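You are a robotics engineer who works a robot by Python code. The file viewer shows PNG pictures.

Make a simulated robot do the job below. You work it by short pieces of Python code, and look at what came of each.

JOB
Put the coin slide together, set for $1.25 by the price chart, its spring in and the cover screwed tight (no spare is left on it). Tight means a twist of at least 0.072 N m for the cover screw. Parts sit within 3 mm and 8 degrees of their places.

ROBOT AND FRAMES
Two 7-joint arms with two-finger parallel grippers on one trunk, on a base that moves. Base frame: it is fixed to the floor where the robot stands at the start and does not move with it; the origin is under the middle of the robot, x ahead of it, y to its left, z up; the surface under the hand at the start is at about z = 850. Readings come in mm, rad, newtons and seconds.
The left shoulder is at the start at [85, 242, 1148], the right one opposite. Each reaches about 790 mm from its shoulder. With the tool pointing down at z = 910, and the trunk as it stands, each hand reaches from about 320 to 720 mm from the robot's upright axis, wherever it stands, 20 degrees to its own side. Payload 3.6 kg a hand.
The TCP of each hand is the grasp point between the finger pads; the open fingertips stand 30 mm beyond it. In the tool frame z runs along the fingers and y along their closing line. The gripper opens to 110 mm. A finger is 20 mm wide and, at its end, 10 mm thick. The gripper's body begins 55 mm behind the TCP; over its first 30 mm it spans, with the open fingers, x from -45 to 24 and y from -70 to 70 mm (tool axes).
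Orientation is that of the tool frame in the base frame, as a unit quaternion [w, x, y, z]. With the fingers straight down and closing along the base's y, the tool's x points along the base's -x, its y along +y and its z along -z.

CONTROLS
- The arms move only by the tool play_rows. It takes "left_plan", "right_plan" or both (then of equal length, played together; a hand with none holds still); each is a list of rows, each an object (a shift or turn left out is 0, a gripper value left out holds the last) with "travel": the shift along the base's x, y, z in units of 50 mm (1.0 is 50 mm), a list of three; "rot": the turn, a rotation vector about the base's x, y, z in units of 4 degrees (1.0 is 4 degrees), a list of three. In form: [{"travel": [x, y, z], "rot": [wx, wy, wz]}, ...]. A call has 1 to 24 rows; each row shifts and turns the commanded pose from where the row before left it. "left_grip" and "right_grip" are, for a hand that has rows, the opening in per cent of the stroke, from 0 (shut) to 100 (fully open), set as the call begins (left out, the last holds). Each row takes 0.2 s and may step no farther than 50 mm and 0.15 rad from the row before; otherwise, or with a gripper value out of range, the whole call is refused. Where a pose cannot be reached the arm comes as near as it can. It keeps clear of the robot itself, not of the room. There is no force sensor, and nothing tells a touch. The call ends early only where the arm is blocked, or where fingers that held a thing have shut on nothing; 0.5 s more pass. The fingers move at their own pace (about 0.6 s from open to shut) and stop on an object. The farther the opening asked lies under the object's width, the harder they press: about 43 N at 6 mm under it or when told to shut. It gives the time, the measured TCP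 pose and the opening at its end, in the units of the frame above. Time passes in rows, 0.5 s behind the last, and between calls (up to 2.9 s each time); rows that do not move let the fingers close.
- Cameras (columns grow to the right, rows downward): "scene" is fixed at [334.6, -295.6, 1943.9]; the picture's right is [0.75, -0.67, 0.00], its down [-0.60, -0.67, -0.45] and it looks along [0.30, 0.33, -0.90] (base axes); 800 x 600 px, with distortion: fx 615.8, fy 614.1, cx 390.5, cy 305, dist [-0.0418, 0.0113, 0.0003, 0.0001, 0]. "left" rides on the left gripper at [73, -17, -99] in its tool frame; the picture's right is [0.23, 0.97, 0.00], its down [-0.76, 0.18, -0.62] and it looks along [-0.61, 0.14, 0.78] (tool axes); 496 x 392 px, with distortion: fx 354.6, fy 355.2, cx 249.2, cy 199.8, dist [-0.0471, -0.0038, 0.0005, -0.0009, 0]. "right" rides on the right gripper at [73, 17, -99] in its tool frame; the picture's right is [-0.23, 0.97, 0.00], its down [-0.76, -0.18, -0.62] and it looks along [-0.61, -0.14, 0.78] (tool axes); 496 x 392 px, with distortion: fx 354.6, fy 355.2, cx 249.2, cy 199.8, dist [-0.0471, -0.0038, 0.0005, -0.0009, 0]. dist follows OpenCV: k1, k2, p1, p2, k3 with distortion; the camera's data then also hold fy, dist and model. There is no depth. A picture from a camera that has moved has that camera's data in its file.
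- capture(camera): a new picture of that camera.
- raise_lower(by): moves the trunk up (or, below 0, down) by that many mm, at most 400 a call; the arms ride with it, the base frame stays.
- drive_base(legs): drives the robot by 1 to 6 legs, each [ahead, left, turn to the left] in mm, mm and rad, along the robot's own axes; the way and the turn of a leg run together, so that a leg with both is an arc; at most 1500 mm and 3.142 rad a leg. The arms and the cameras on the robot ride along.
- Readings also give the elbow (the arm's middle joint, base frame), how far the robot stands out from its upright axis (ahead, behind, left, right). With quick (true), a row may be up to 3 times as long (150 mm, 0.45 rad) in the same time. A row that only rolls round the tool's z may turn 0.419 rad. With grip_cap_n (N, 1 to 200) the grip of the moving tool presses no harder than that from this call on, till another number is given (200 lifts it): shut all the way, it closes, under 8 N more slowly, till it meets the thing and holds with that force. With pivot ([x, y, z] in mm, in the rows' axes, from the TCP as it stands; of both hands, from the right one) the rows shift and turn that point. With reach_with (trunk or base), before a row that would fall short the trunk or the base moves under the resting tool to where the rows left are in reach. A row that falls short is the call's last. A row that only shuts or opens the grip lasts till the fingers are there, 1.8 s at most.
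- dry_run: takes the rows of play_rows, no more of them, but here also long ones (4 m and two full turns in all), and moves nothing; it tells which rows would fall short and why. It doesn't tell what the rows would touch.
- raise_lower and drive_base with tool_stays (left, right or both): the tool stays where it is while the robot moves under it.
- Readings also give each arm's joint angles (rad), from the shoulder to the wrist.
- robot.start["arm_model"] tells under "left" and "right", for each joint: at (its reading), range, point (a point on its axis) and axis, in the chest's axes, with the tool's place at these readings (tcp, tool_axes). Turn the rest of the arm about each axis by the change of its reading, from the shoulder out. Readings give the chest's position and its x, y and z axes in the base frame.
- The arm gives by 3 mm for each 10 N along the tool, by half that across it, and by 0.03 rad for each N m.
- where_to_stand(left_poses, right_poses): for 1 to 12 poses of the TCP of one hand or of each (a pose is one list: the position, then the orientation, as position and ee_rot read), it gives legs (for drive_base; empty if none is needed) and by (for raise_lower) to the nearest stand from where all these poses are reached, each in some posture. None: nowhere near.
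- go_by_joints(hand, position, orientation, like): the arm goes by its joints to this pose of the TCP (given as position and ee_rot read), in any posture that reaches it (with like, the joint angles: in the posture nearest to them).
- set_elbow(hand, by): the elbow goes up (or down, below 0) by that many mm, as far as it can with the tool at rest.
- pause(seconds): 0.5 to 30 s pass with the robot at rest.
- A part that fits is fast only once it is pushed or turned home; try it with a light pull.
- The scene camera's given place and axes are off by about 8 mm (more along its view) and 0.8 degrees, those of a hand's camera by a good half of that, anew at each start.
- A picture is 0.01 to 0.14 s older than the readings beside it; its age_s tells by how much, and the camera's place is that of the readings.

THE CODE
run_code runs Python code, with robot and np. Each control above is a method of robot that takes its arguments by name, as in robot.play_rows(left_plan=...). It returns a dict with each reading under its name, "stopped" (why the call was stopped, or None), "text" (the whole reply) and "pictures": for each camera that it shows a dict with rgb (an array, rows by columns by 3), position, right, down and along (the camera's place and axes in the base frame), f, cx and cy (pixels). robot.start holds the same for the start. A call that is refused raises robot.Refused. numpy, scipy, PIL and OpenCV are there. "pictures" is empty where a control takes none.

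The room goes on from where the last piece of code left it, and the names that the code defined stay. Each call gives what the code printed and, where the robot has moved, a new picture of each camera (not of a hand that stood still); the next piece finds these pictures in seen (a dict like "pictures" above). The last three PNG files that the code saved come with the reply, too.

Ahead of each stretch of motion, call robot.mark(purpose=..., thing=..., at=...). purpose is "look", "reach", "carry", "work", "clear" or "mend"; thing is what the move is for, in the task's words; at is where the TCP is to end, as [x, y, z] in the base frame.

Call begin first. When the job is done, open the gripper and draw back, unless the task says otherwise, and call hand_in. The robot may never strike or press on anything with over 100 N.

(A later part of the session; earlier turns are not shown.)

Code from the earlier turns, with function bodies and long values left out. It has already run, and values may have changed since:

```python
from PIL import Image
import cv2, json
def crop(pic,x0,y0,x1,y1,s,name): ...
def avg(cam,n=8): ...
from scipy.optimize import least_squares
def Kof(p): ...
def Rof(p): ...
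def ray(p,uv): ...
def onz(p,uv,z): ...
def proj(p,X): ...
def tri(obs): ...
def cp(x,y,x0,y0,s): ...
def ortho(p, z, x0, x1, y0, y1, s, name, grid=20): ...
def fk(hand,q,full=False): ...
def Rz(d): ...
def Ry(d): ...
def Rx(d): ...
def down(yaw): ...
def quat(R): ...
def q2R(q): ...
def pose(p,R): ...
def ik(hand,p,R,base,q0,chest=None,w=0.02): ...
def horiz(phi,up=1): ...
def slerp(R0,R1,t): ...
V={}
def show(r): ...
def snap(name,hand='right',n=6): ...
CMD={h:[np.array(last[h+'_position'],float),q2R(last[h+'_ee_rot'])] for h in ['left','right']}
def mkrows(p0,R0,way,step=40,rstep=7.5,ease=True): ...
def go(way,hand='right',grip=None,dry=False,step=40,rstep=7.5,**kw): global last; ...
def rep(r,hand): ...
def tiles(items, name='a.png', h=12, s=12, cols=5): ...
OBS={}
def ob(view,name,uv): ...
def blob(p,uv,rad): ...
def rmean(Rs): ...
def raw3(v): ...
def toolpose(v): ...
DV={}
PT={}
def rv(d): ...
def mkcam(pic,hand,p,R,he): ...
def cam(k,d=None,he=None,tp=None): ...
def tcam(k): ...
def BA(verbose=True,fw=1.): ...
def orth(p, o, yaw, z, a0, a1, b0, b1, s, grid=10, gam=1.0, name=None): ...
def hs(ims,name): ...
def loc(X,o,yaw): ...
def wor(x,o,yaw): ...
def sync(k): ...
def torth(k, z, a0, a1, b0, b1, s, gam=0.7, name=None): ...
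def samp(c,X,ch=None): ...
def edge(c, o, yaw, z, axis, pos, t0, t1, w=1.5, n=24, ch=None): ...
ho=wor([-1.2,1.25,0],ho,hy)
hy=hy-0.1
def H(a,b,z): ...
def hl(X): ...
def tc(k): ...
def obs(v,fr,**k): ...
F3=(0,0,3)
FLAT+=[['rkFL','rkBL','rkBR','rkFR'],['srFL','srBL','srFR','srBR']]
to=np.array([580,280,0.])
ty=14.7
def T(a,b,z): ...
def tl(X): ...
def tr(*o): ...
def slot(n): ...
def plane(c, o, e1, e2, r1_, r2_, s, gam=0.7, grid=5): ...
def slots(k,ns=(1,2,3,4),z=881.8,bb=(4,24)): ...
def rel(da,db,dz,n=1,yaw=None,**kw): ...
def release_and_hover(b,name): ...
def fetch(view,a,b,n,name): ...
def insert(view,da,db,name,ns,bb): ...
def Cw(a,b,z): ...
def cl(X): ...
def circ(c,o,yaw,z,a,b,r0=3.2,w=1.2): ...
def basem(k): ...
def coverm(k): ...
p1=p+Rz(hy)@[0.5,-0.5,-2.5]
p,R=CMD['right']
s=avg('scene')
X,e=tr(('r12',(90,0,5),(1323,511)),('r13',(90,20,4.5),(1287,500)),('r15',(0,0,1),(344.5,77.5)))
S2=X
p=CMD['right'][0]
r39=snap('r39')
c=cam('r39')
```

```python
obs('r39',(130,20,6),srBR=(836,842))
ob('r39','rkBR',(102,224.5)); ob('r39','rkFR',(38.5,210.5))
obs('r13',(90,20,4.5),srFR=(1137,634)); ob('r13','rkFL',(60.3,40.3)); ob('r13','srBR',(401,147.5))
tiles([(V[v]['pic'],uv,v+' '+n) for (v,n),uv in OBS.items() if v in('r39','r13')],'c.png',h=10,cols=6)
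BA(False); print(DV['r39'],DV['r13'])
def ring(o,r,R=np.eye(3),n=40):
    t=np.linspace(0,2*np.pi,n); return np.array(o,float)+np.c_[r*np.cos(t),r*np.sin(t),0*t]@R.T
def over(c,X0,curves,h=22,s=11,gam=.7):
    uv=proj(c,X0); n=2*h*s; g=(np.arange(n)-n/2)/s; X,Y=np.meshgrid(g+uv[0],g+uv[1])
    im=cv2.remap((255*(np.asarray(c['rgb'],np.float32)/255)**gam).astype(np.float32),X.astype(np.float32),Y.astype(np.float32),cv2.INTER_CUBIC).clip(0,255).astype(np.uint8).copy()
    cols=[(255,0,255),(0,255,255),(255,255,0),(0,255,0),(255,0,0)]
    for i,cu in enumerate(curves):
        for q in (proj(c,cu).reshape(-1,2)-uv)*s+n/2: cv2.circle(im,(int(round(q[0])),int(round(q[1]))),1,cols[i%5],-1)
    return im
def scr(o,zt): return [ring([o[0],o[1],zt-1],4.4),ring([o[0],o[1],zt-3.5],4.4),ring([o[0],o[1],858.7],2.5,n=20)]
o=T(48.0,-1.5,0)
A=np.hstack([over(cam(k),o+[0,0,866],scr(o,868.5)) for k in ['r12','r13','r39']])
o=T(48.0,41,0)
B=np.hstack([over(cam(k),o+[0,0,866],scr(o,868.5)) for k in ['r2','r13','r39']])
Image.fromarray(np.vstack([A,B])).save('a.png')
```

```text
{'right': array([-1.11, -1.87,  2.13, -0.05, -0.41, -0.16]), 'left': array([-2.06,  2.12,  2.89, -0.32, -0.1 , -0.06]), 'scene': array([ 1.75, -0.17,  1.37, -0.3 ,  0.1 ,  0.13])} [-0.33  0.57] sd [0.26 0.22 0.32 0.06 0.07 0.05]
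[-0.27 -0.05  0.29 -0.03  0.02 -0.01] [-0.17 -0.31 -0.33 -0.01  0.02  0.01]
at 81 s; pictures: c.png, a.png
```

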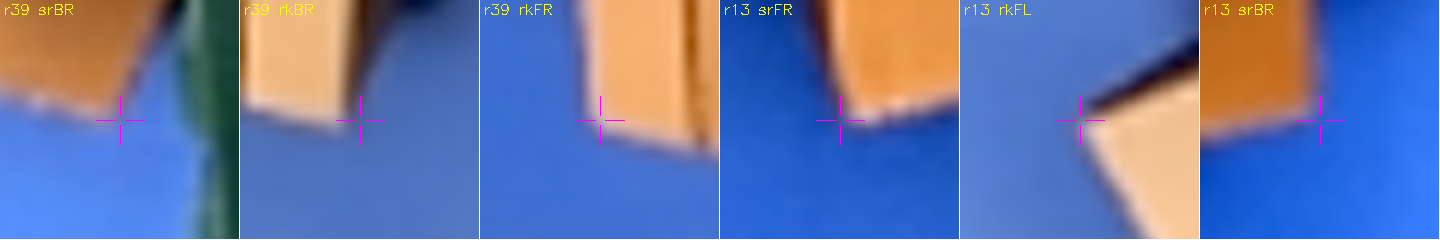

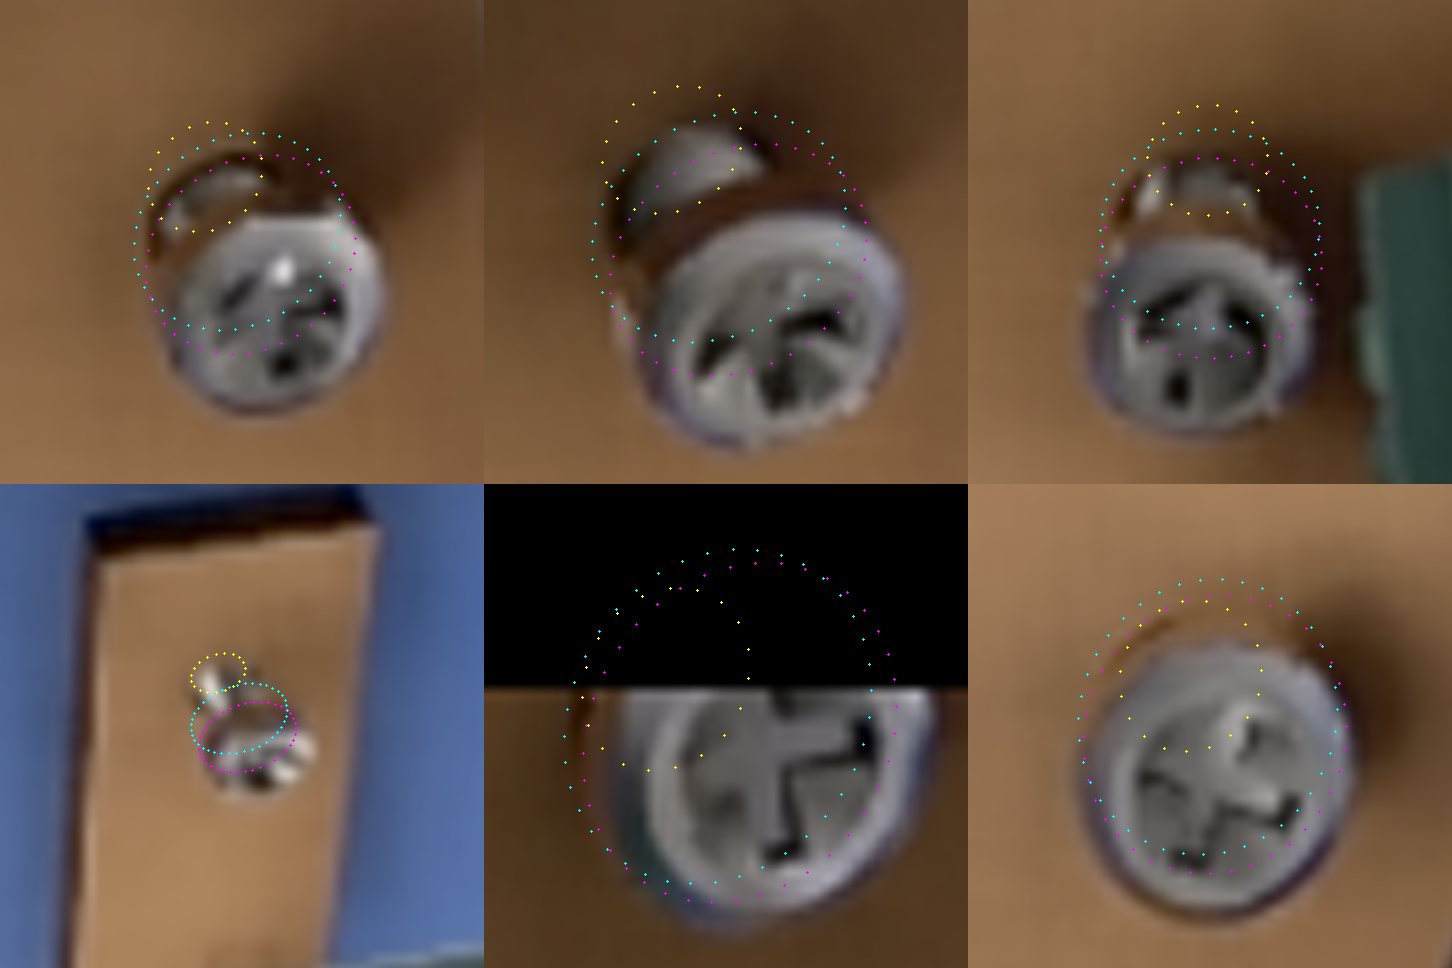

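```python
OBS[('r39','rkBR')]+=[-1.2,1.2]; OBS[('r39','rkFR')]+=[-1,.8]; OBS[('r39','srBR')]+=[-.5,.4]; OBS[('r13','srFR')]+=[.4,1]
def fromtile(k,X0,xy,h=22,s=11): return proj(cam(k),X0)+(np.array(xy)-h*s)/s
for k,xy in [('r12',(275,328)),('r13',(301,343)),('r39',(232,345))]: ob(k,'scr2',fromtile(k,T(48,-1.5,866),xy))
for k,xy in [('r2',(265,284)),('r13',(291,291)),('r39',(250,311))]: ob(k,'scr1',fromtile(k,T(48,41,866),xy))
ob('r1','scr1',cp(207,811,110,60,5)); FLAT.append(['scr1','scr2'])
BA(False); print(tl(PT['scr1']),tl(PT['scr2']),tl(PT['srBR']),tl(PT['srFL']))
def scr(o,zt): return [ring([o[0],o[1],zt],3.6),ring([o[0],o[1],zt-1.5],4.5),ring([o[0],o[1],zt-4.5],4.5),ring([o[0],o[1],858.7],2.5,n=20)]
Image.fromarray(np.vstack([np.hstack([over(cam(k),PT[n]-[0,0,3],scr(PT[n],PT[n][2])) for k in ks]) for n,ks in [('scr2',['r12','r13','r39']),('scr1',['r2','r1','r39'])]])).save('a.png')
```

```text
{'right': array([-1.17, -1.83,  2.14, -0.05, -0.39, -0.15]), 'left': array([-2.01,  2.22,  2.61, -0.3 , -0.09, -0.05]), 'scene': array([ 1.78, -0.29,  1.35, -0.3 ,  0.1 ,  0.13])} [-0.34  0.56] sd [0.26 0.21 0.32 0.06 0.07 0.05]
[ 48.24  40.28 870.61] [ 48.38  -3.36 870.61] [ 60.74 -21.47 859.47] [ 35.53  58.51 859.49]
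at 81 s; pictures: a.png
```

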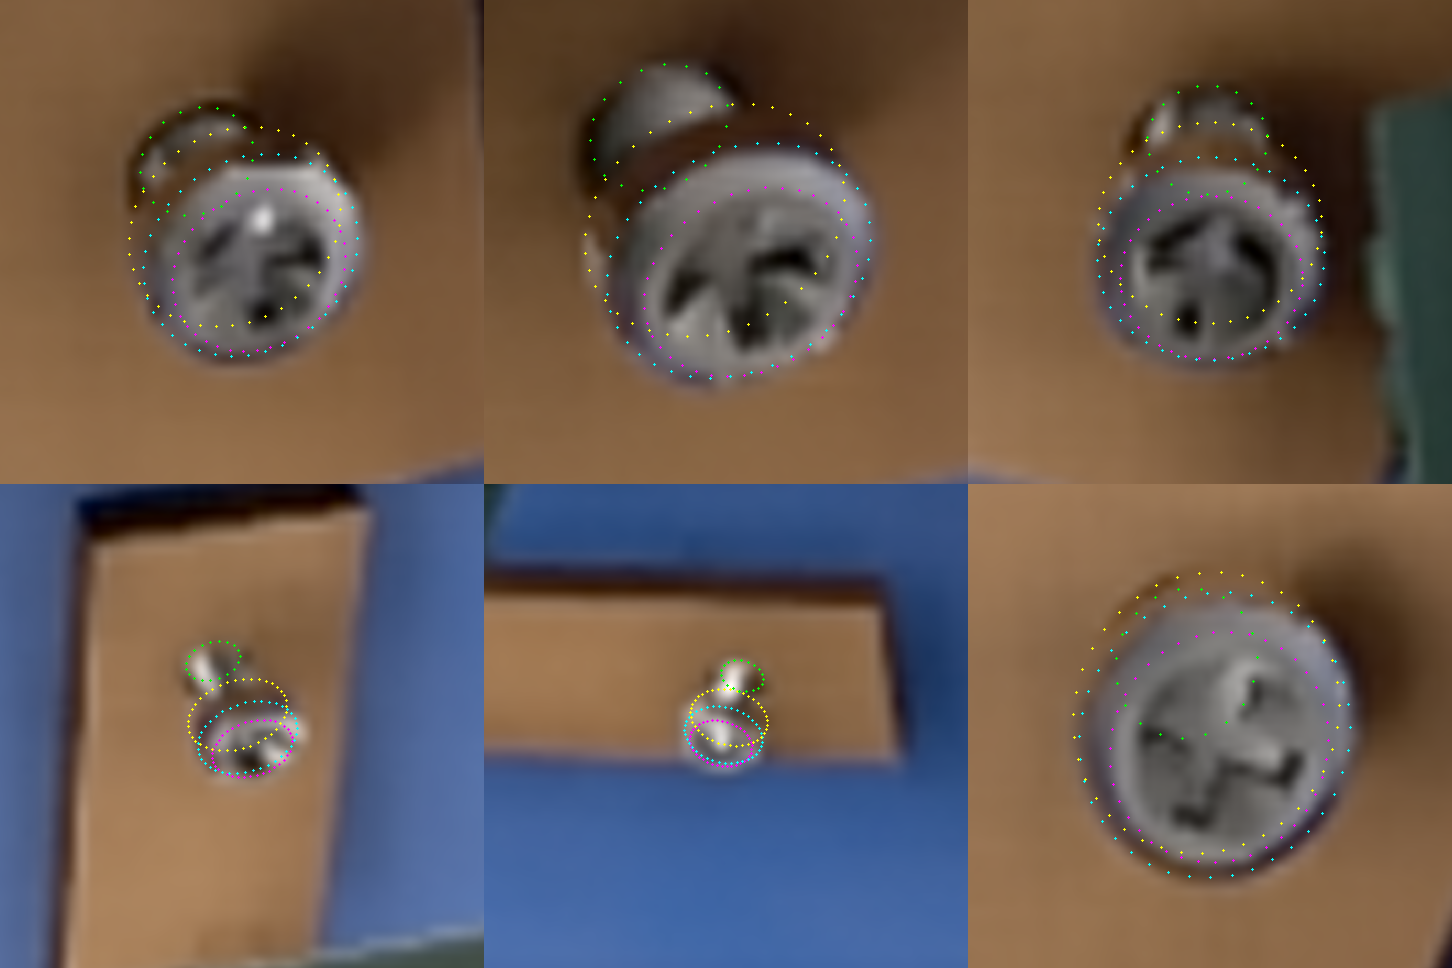

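```python
sync('r39'); S2=PT['scr2'].copy(); S1=PT['scr1'].copy()
go([((S2[0],S2[1],896.8),down(-45),2)])
r40=snap('r40'); c=cam('r40'); print(tl(c['tp']))
def tscr(x,y,zt,L=13): return [ring([x,y,zt],3.6),ring([x,y,zt+1.5],4.6),ring([x,y,zt+4.5],4.6),ring([x,y,zt+4.5+L],2.4,n=20)]
hs([over(c,S2-[0,0,3],scr(S2,870.7),h=32),over(tcam('r40'),[0,0,29],tscr(0,0,26,7),h=32)],'a.png')
print(tl(onz(c,proj(c,S2),870.7)), edge(c,to,ty,859.4,'a',-21.5,42,52,2), edge(c,to,ty,859.4,'b',60.6,10,45,2),edge(c,to,ty,859.4,'b',35.6,10,45,2))
```

```text
sync r39 actual-cmd [-1.88 -0.64  1.13] [-0.3   0.13  0.24]
t 81.5 right cmd [627.65 289.03 896.8 ] meas-cmd [ 0.25 -0.03  0.2 ] rot err [ 0.17 -0.19  0.18] w 18.2 q [ 1.66  0.74 -1.63  1.63 -2.18  1.74 -1.48] chest [106.8, 249.0, 1151.4]
[ 47.95  -3.11 896.52]
[ 48.37  -3.31 870.7 ] (-20.5, 6.14, 0.67) (60.1, 0.12, 0.45) (35.5, -0.02, 0.04)
at 82 s; pictures: scene, right, a.png
```

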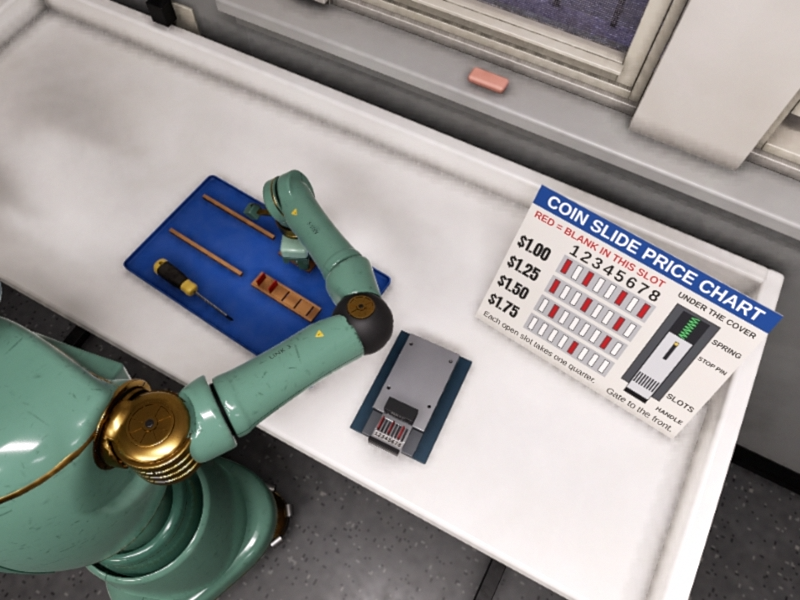

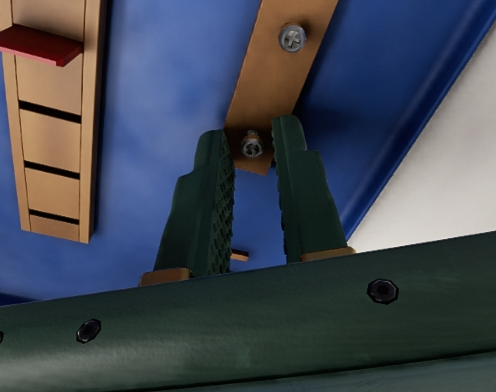

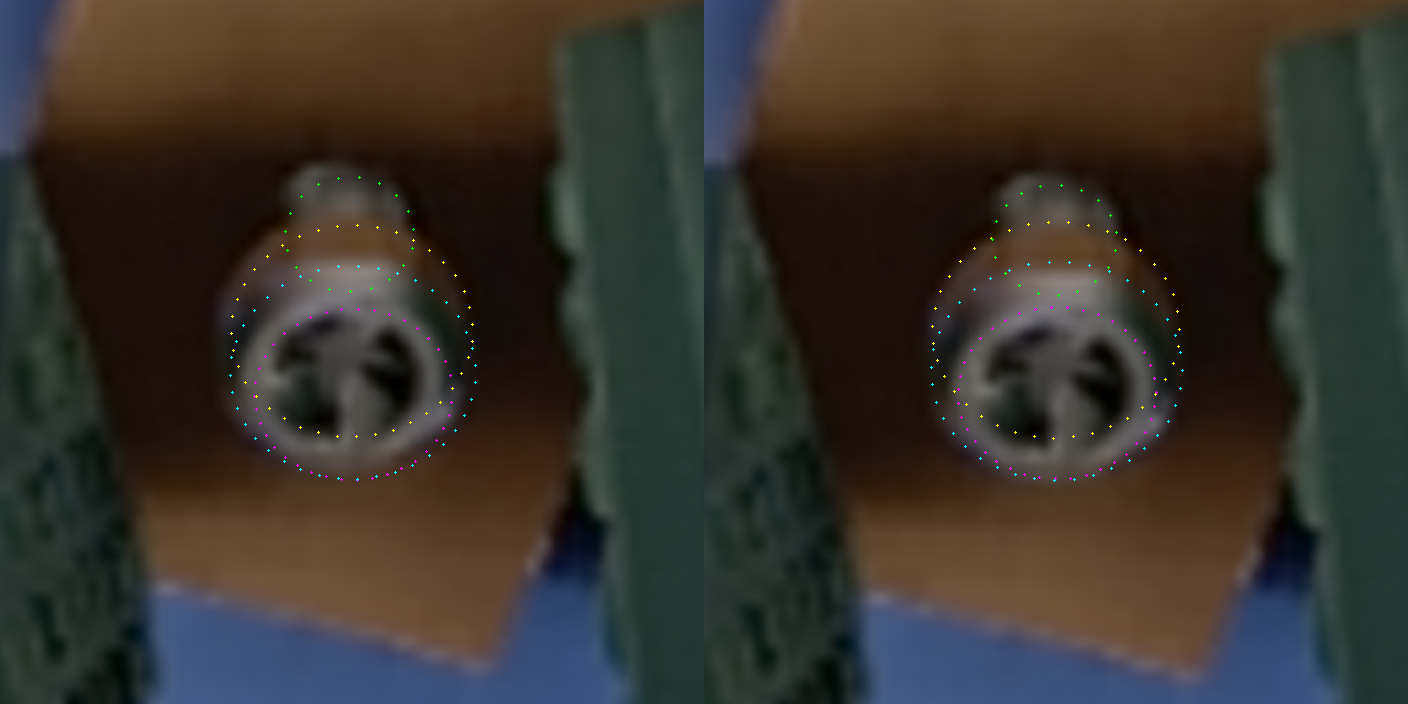

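```python
c=cam('r38'); print(circ(c,ho,hy,886,-.5,40),circ(c,ho,hy,886,-.5,-40)); basem('r38')
go([(CMD['right'][0],None,1)],grip=0,grip_cap_n=25)
snap('r41')
robot.mark(purpose='carry',thing='cover screw',at=list(H(-.6,-40,920)))
p=CMD['right'][0]
go([(p+[0,0,12],None,2),(p+[0,-10,40],None,1),(H(-.6,-24,946),down(-20)),(H(-.6,-40,934),None,2)],step=45)
r42=snap('r42'); c=cam('r42'); print(hl(c['tp'])); crop(r42,0,0,496,310,3,'b.png')
hs([over(tcam(k),[0,0,34],tscr(0,0,26,13),h=32) for k in ['r41','r42']],'a.png')
```

```text
[-0.95 40.16  3.01] [ -0.7  -39.68   3.17]
r38 base (74.92, 0.02, 0.04) (-74.76, -0.04, 0.26) (-90.15, 62.88, 0.32)
t 82.7 right cmd [627.65 289.03 896.8 ] meas-cmd [0.45 0.07 0.6 ] rot err [ 0.11 -0.04  0.18] w 7.9 q [ 1.66  0.74 -1.63  1.62 -2.18  1.74 -1.48] chest [108.1, 249.9, 1151.3]
t 86.1 right cmd [ 602.   -102.69  934.  ] meas-cmd [ 0.6  -0.51 -0.2 ] rot err [ 0.38  0.17 -0.15] w 7.9 q [ 1.8   1.84 -1.68  1.93 -2.17  1.82 -2.76] chest [107.3, 249.6, 1150.9]
[ -0.83 -40.52 933.12]
at 86 s; pictures: scene, right, b.png, a.png
```

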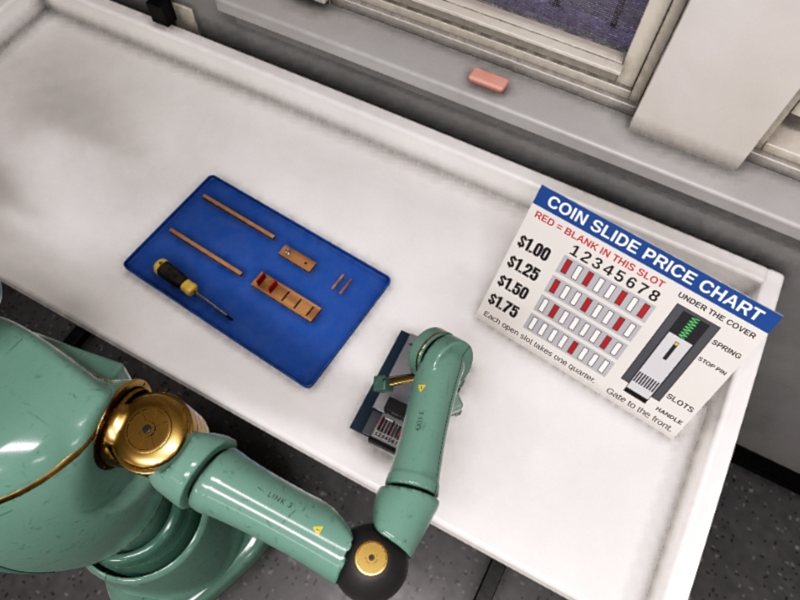

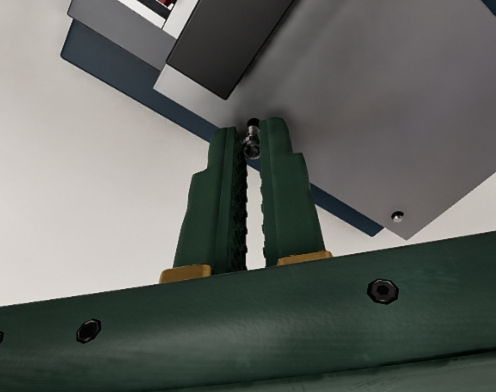

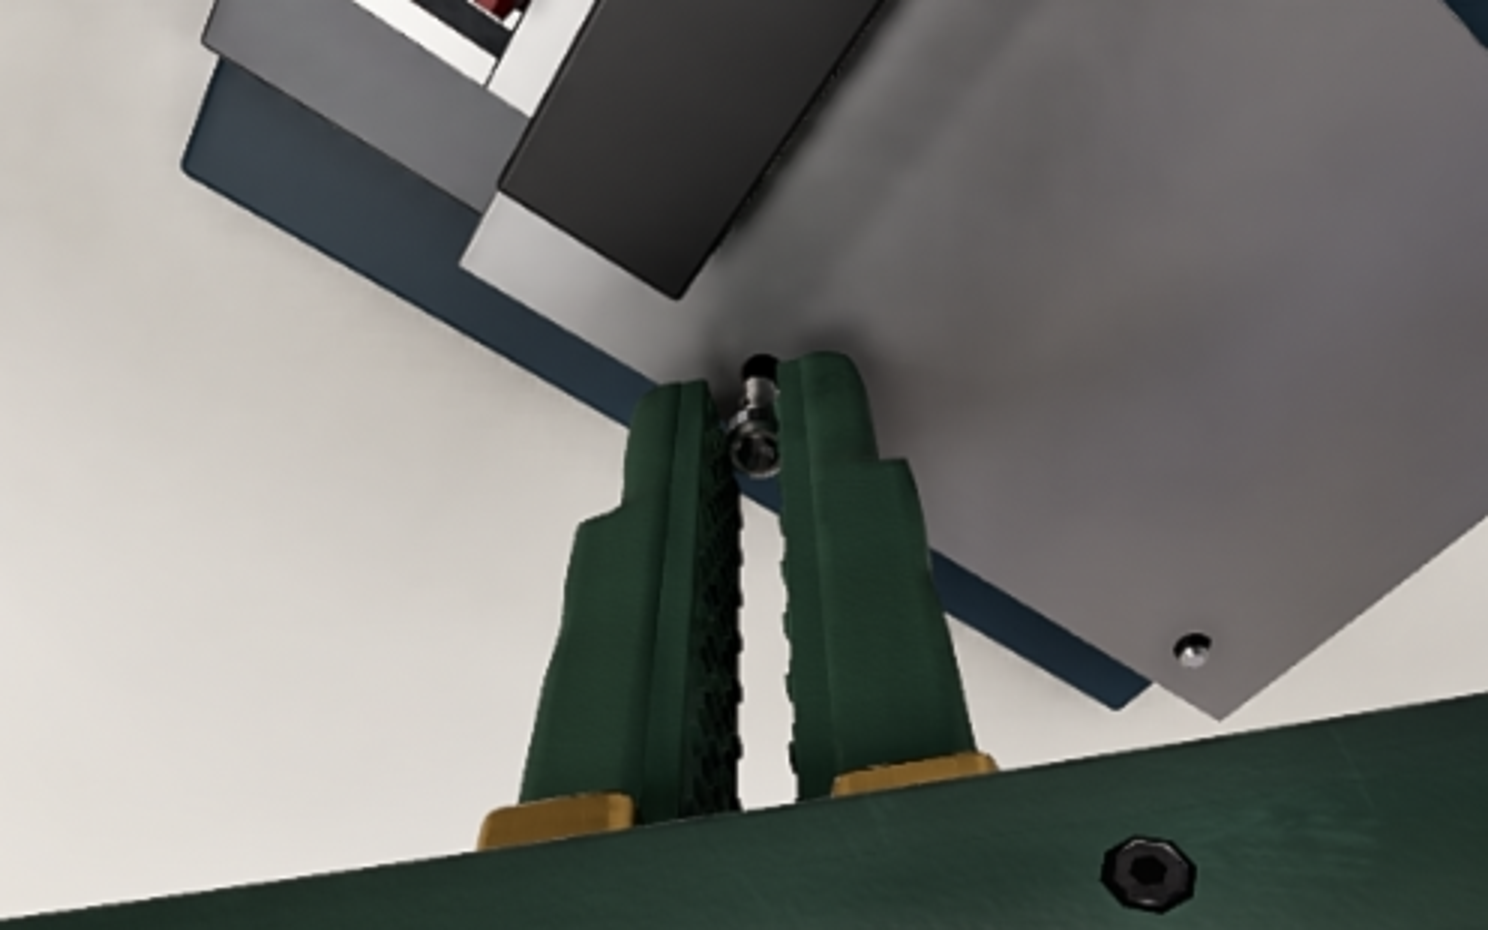

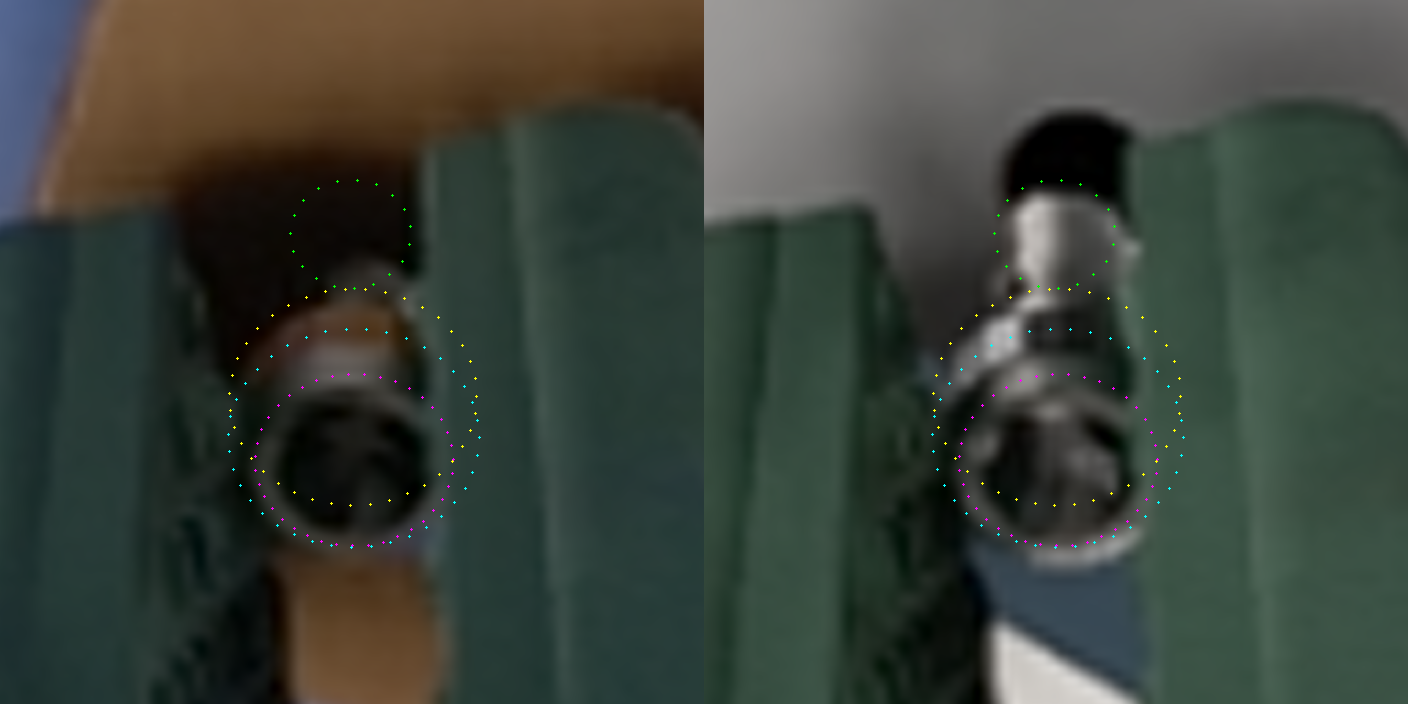

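```python
obs('r42',F3,baseFR=(180,168),floorFR=(201,41))
ob('r38','kFL',cp(500,442,*F3)); ob('r42','kFR',cp(459,266,*F3)); ob('r42','kBR',cp(1221,721,*F3)); obs('r42',F3,kgBR=(679,300),kgFR=(498,188)); obs('r38',F3,kgBR=(940,283),kgFR=(958,423))
def pnp(k,pts,ps=.8,rs=.06):
    tp=toolpose(V[k]); X=np.array([p[0] for p in pts]); uv=np.array([p[1] for p in pts])
    f=lambda d:np.r_[((proj(cam(k,d,None,tp),X).reshape(-1,2)-uv)/.4).ravel(),d/([ps]*3+[rs]*3)]
    r=least_squares(f,np.zeros(6),loss='soft_l1',f_scale=2); DV[k]=r.x; print('pnp',r.x,r.fun[:-6]*.4)
pnp('r42',[(PT['baseFR'],cp(180,168,*F3)),(PT['floorFR'],cp(201,41,*F3)),(H(-45.4,-49.9,886),cp(459,266,*F3)),(H(114,-49.6,886),cp(1221,721,*F3))])
c=cam('r42'); print(hl(c['tp']),hl(c['tp']+c['tR']@[-.5,.5,43]),circ(c,ho,hy,886,-.7,-39.8))
hs([over(c,H(-.7,-39.8,886),[ring(H(-.7,-39.8,886),3.2),ring(H(-.4,-40,882),2.85),ring(c['tp']+c['tR']@[-.5,.5,43],2.4)],h=32),orth(c,ho,hy,886,-16,16,-56,-24,22,grid=2)],'a.png')
```

```text
pnp [ 0.17 -1.09 -0.87  0.01 -0.05 -0.02] [ 0.11  0.1   0.32  0.35 -0.36 -1.29 -0.16  0.47]
[ -1.08 -41.59 932.25] [ -0.38 -41.22 889.25] [ -1.45 -39.51   2.27]
at 86 s; pictures: a.png
```

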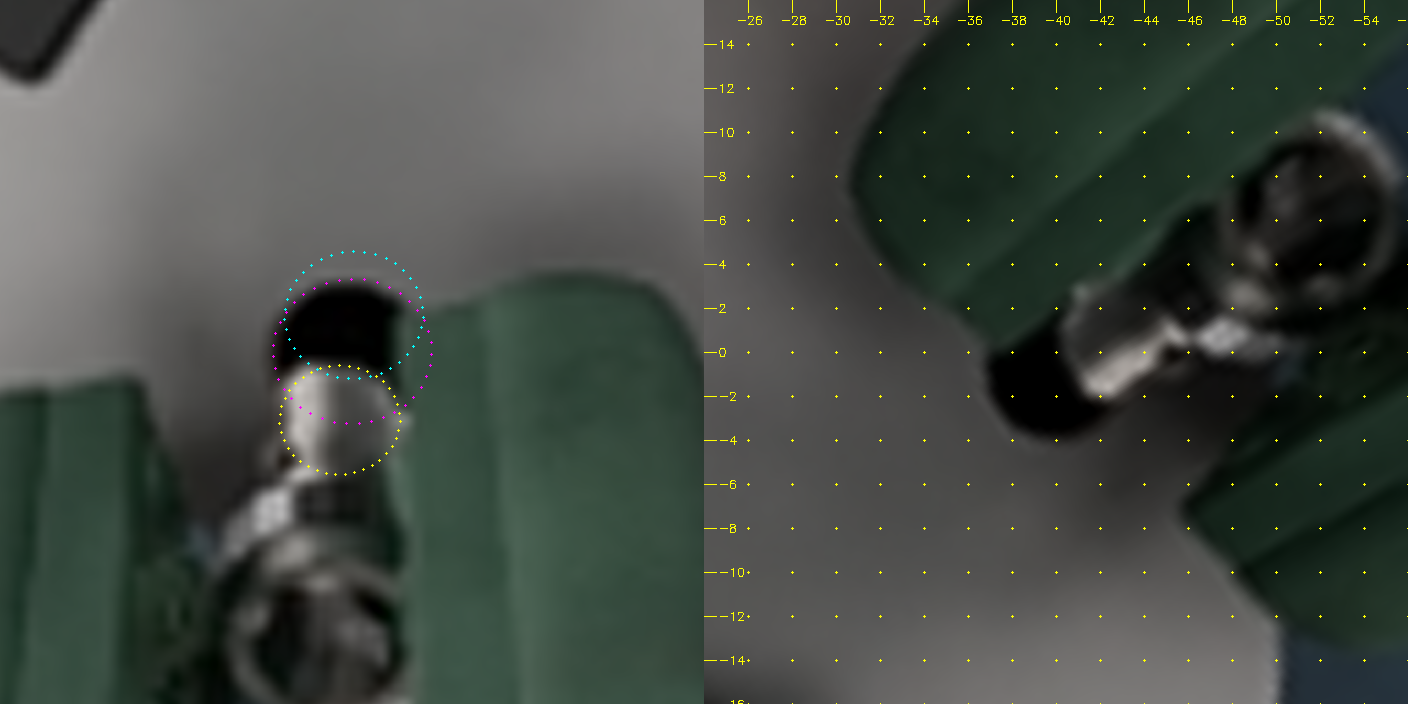

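```python
sync('r42')
p=CMD['right'][0]+Rz(hy)@[-.15,1.3,-2]
go([(p,None,1),(p+[0,0,-7],None,2)])
r43=snap('r43')
def track(kref,k,X,half=7):
    # find the world points X of view kref in view k by warping a patch in their level plane
    out=[]; c0_=cam(kref); c1=cam(k)
    for x in X:
        A=cv2.cvtColor(orth(c0_,x,0,x[2],-half,half,-half,half,6,grid=0),cv2.COLOR_RGB2GRAY); B=cv2.cvtColor(orth(c1,x,0,x[2],-half-3,half+3,-half-3,half+3,6,grid=0),cv2.COLOR_RGB2GRAY)
        gm=lambda I:cv2.GaussianBlur(np.hypot(cv2.Sobel(I,cv2.CV_32F,1,0),cv2.Sobel(I,cv2.CV_32F,0,1)),(0,0),1.5)
        m=cv2.matchTemplate(gm(B),gm(A),cv2.TM_CCOEFF_NORMED); i,j=np.unravel_index(m.argmax(),m.shape)
        if m.max()>.6: out.append((x,proj(c1,np.array(x)+[-(i-18)/6,-(j-18)/6,0])))
    return out
FX=[PT['baseFR'],PT['floorFR'],H(-45.4,-49.9,886),H(114,-49.6,886),H(-22.5,-27.7,911.3)]
def state(k,ref='r42'):
    pnp(k,track(ref,k,FX)); c=cam(k); print(k,'tool',hl(c['tp']),'cmd',hl(CMD['right'][0]))
state('r43')
hs([over(tcam(k),[0,0,34],tscr(-.5,.1,26,13),h=32) for k in ['r42','r43']],'a.png')
```

```text
sync r42 actual-cmd [ 0.15 -1.66 -1.75] [ 0.42  0.17 -0.16]
t 87.0 right cmd [ 601.53 -103.2   923.25] meas-cmd [2.07 0.4  1.25] rot err [-0.04 -0.01 -0.12] w 7.9 q [ 1.79  1.84 -1.71  1.93 -2.16  1.78 -2.73] chest [107.3, 249.4, 1150.9]
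pnp [-0.27 -0.44 -0.05 -0.03  0.01  0.05] [ 0.35 -0.15 -1.42  4.97  0.12 -0.35  0.21 -0.3 ]
r43 tool [ -0.1  -40.33 923.8 ] cmd [ -1.23 -40.29 923.25]
at 87 s; pictures: scene, right, a.png
```

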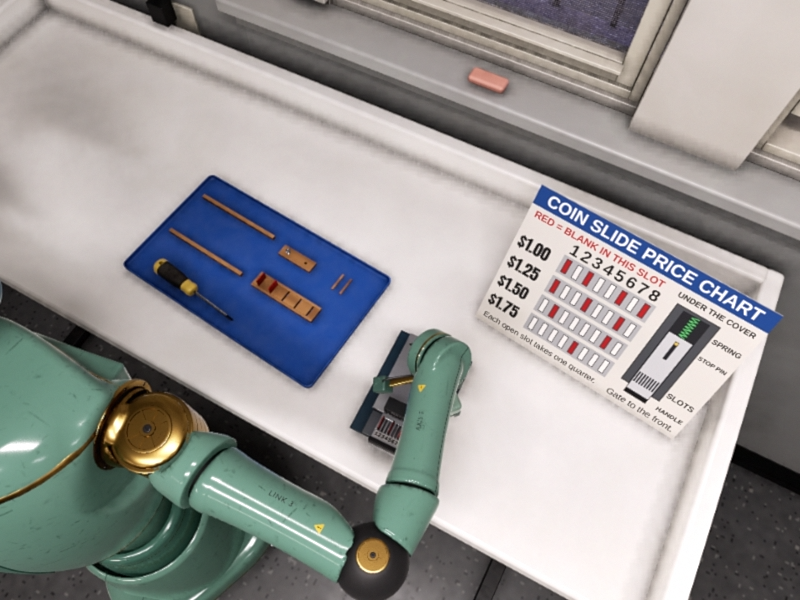

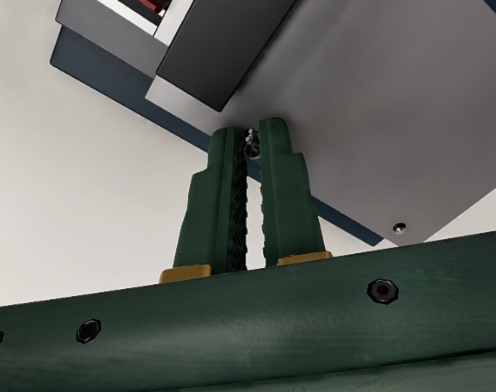

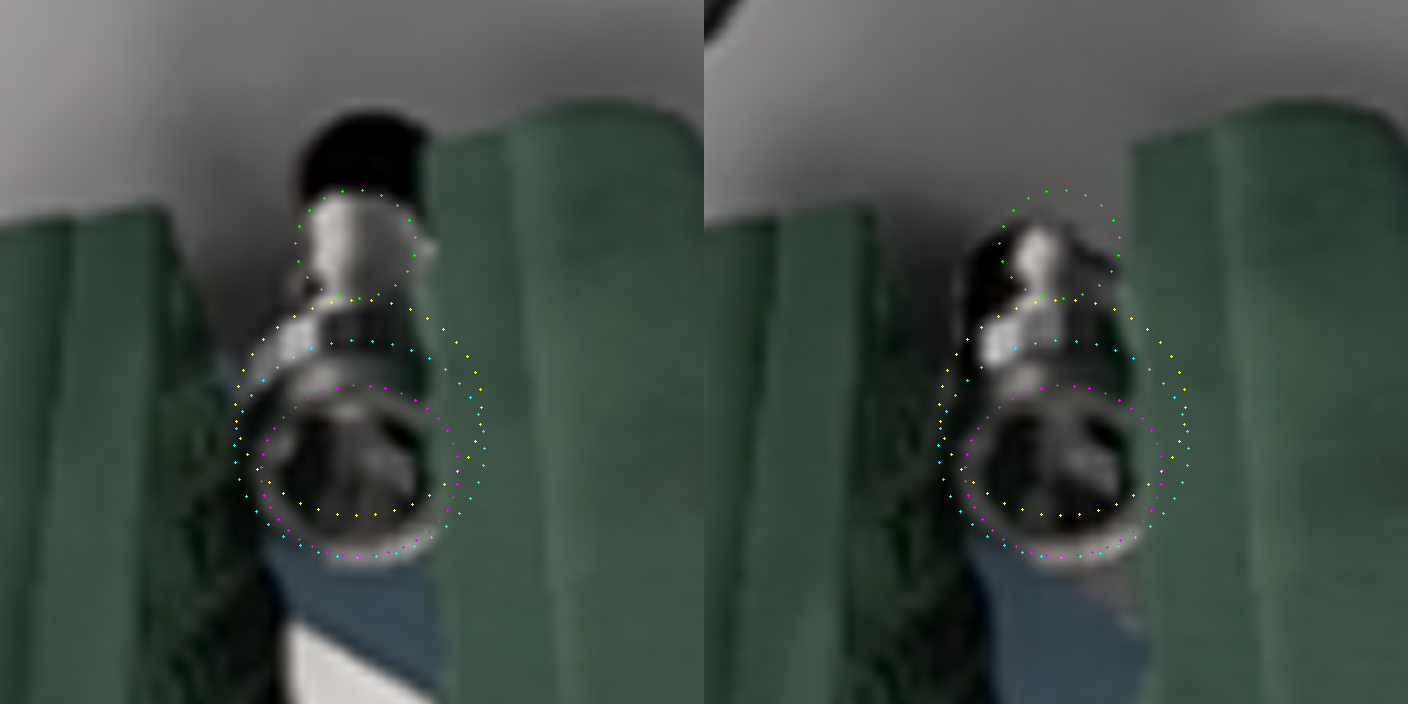

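```python
rel(-0.9,0,-3.0,2)
r44=snap('r44'); state('r44')
hs([over(tcam(k),[0,0,34],tscr(-.5,.1,26,13),h=32) for k in ['r43','r44']],'a.png')
```

```text
t 87.9 right cmd [ 600.69 -103.54  920.25] meas-cmd [0.21 0.54 0.75] rot err [-0.15  0.01 -0.12] w 7.9 q [ 1.79  1.84 -1.72  1.93 -2.16  1.77 -2.73] chest [107.4, 249.3, 1150.9]
pnp [ 0.48 -0.63 -0.18 -0.02  0.    0.04] [ 0.32 -0.4  -0.94  6.92  0.23 -0.05  0.09 -0.34]
r44 tool [ -0.74 -40.22 920.98] cmd [ -2.13 -40.29 920.25]
at 88 s; pictures: scene, a.png
```

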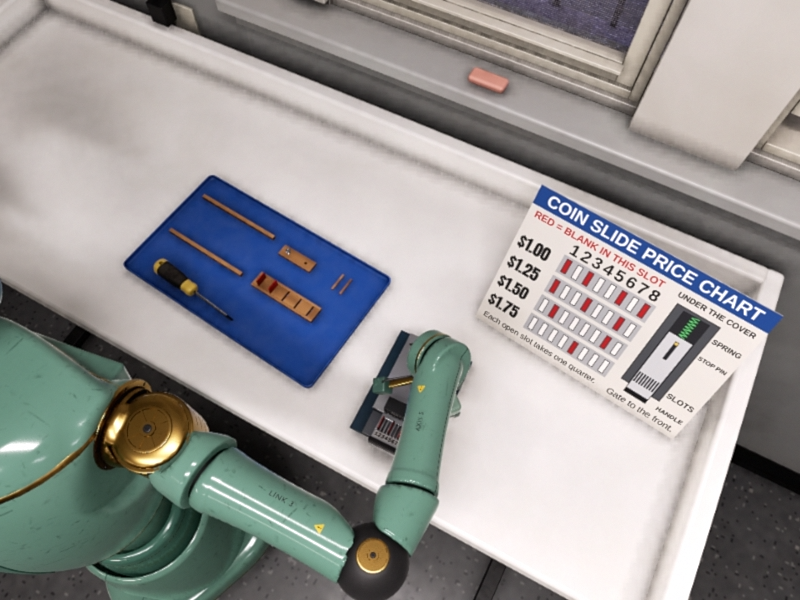

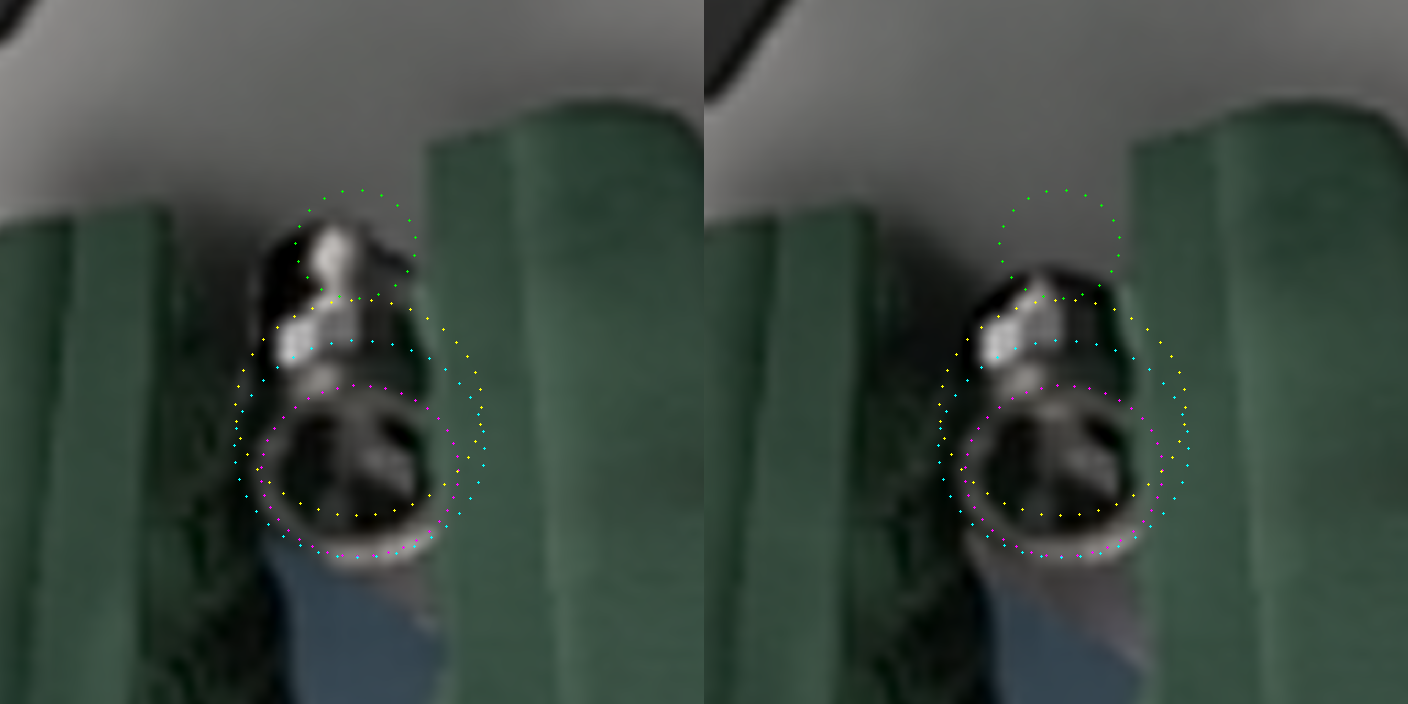

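```python
FX.pop(1)
rel(-0.2,0,-3.0,2)
r45=snap('r45'); state('r45')
hs([over(tcam(k),[0,0,34],tscr(-.5,.1,26,13),h=32) for k in ['r44','r45']],'a.png')
```

```text
t 88.5 right cmd [ 600.51 -103.62  917.25] meas-cmd [0.99 0.22 3.25] rot err [-0.19 -0.21  0.01] w 7.8 q [ 1.79  1.84 -1.72  1.93 -2.16  1.76 -2.72] chest [106.9, 249.3, 1151.0]
pnp [-0.   -0.16  0.02  0.   -0.    0.  ] [ 0.01  0.   -0.    0.   -0.01  0.  ]
r45 tool [ -0.86 -40.34 920.18] cmd [ -2.33 -40.29 917.25]
at 89 s; pictures: scene, a.png
```

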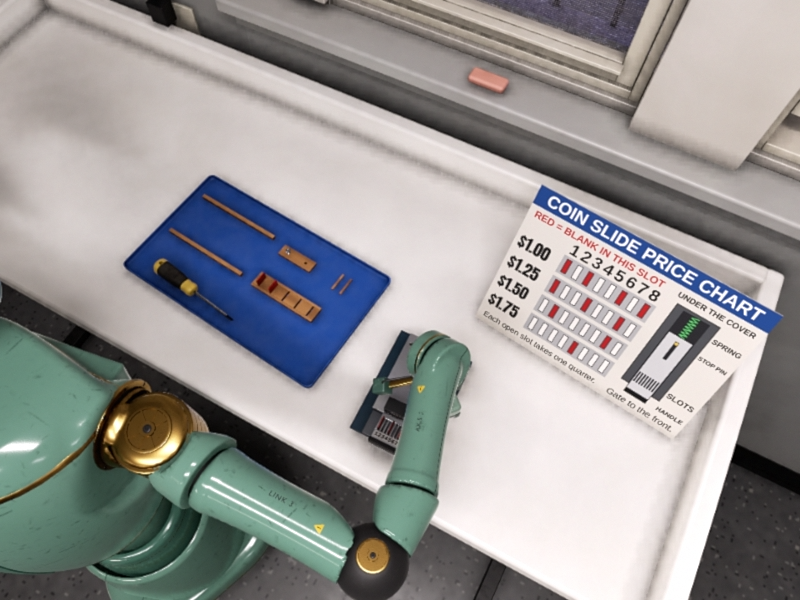

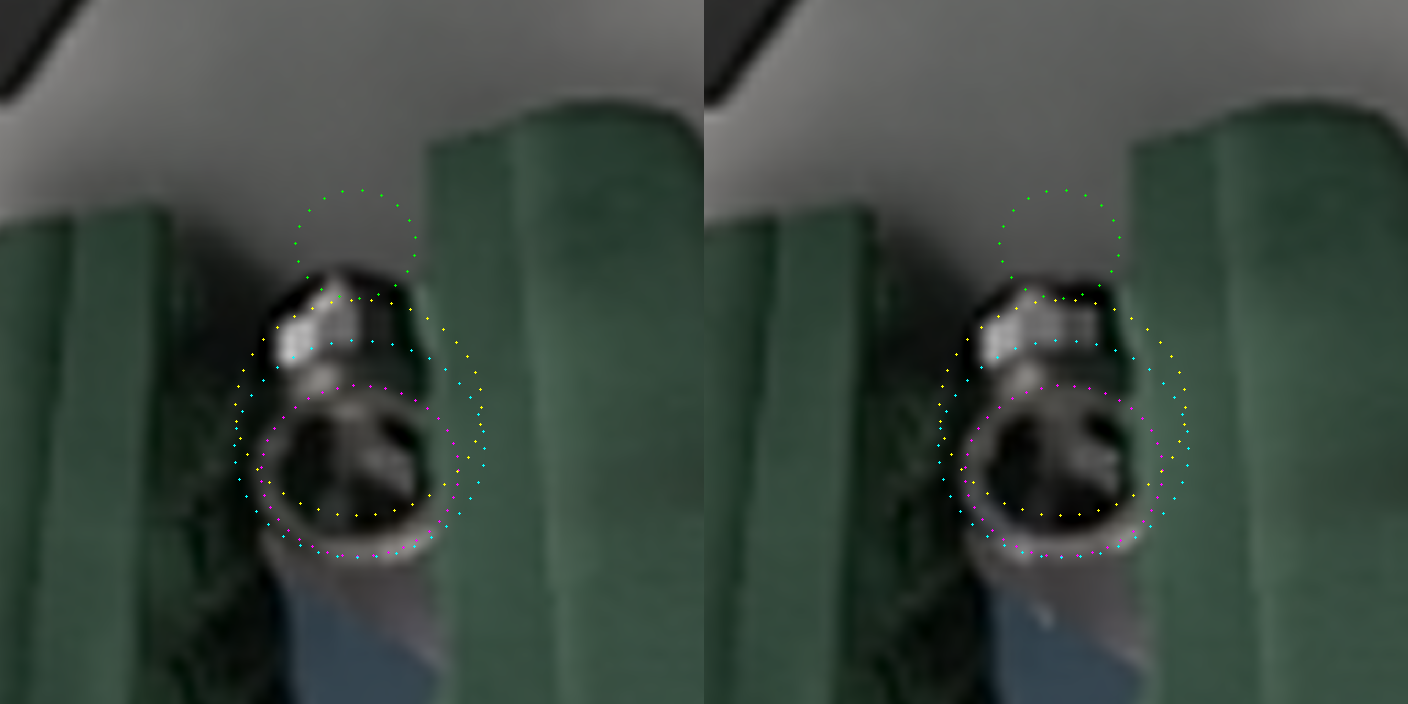

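```python
def spin(deg,dz=0,off=(0,0,0),per=20,**kw):
    # clockwise from above for deg>0, about the upright through the tool point off
    p,R=CMD['right']; piv=p+R@np.array(off,float); n=int(np.ceil(abs(deg)/per)); way=[]
    for i in range(1,n+1):
        Q=Rz(-deg*i/n); way.append((piv+Q@(p-piv)+[0,0,dz*i/n],Q@R,1))
    return go(way,**kw)
robot.mark(purpose='work',thing='cover screw',at=list(H(-.6,-40,919)))
try: spin(315,-0.6,(-.5,.1,30))
except robot.Refused as e: print('refused',e)
r46=snap('r46'); c=cam('r46'); print(hl(c['tp']),hl(CMD['right'][0])); crop(r46,0,0,496,310,3,'b.png')
hs([over(tcam(k),[0,0,34],tscr(-.5,.1,26,13),h=32) for k in ['r45','r46']],'a.png')
```

```text
t 92.1 right cmd [ 600.73 -103.87  916.65] meas-cmd [0.57 1.27 1.35] rot err [-0.01 -0.62  0.34] w 7.8 q [ 2.36  1.91 -2.13  1.93 -2.42  2.03  2.62] chest [107.3, 249.5, 1150.9]
[ -1.66 -40.13 919.26] [ -2.23 -40.61 916.65]
at 92 s; pictures: scene, right, b.png, a.png
```

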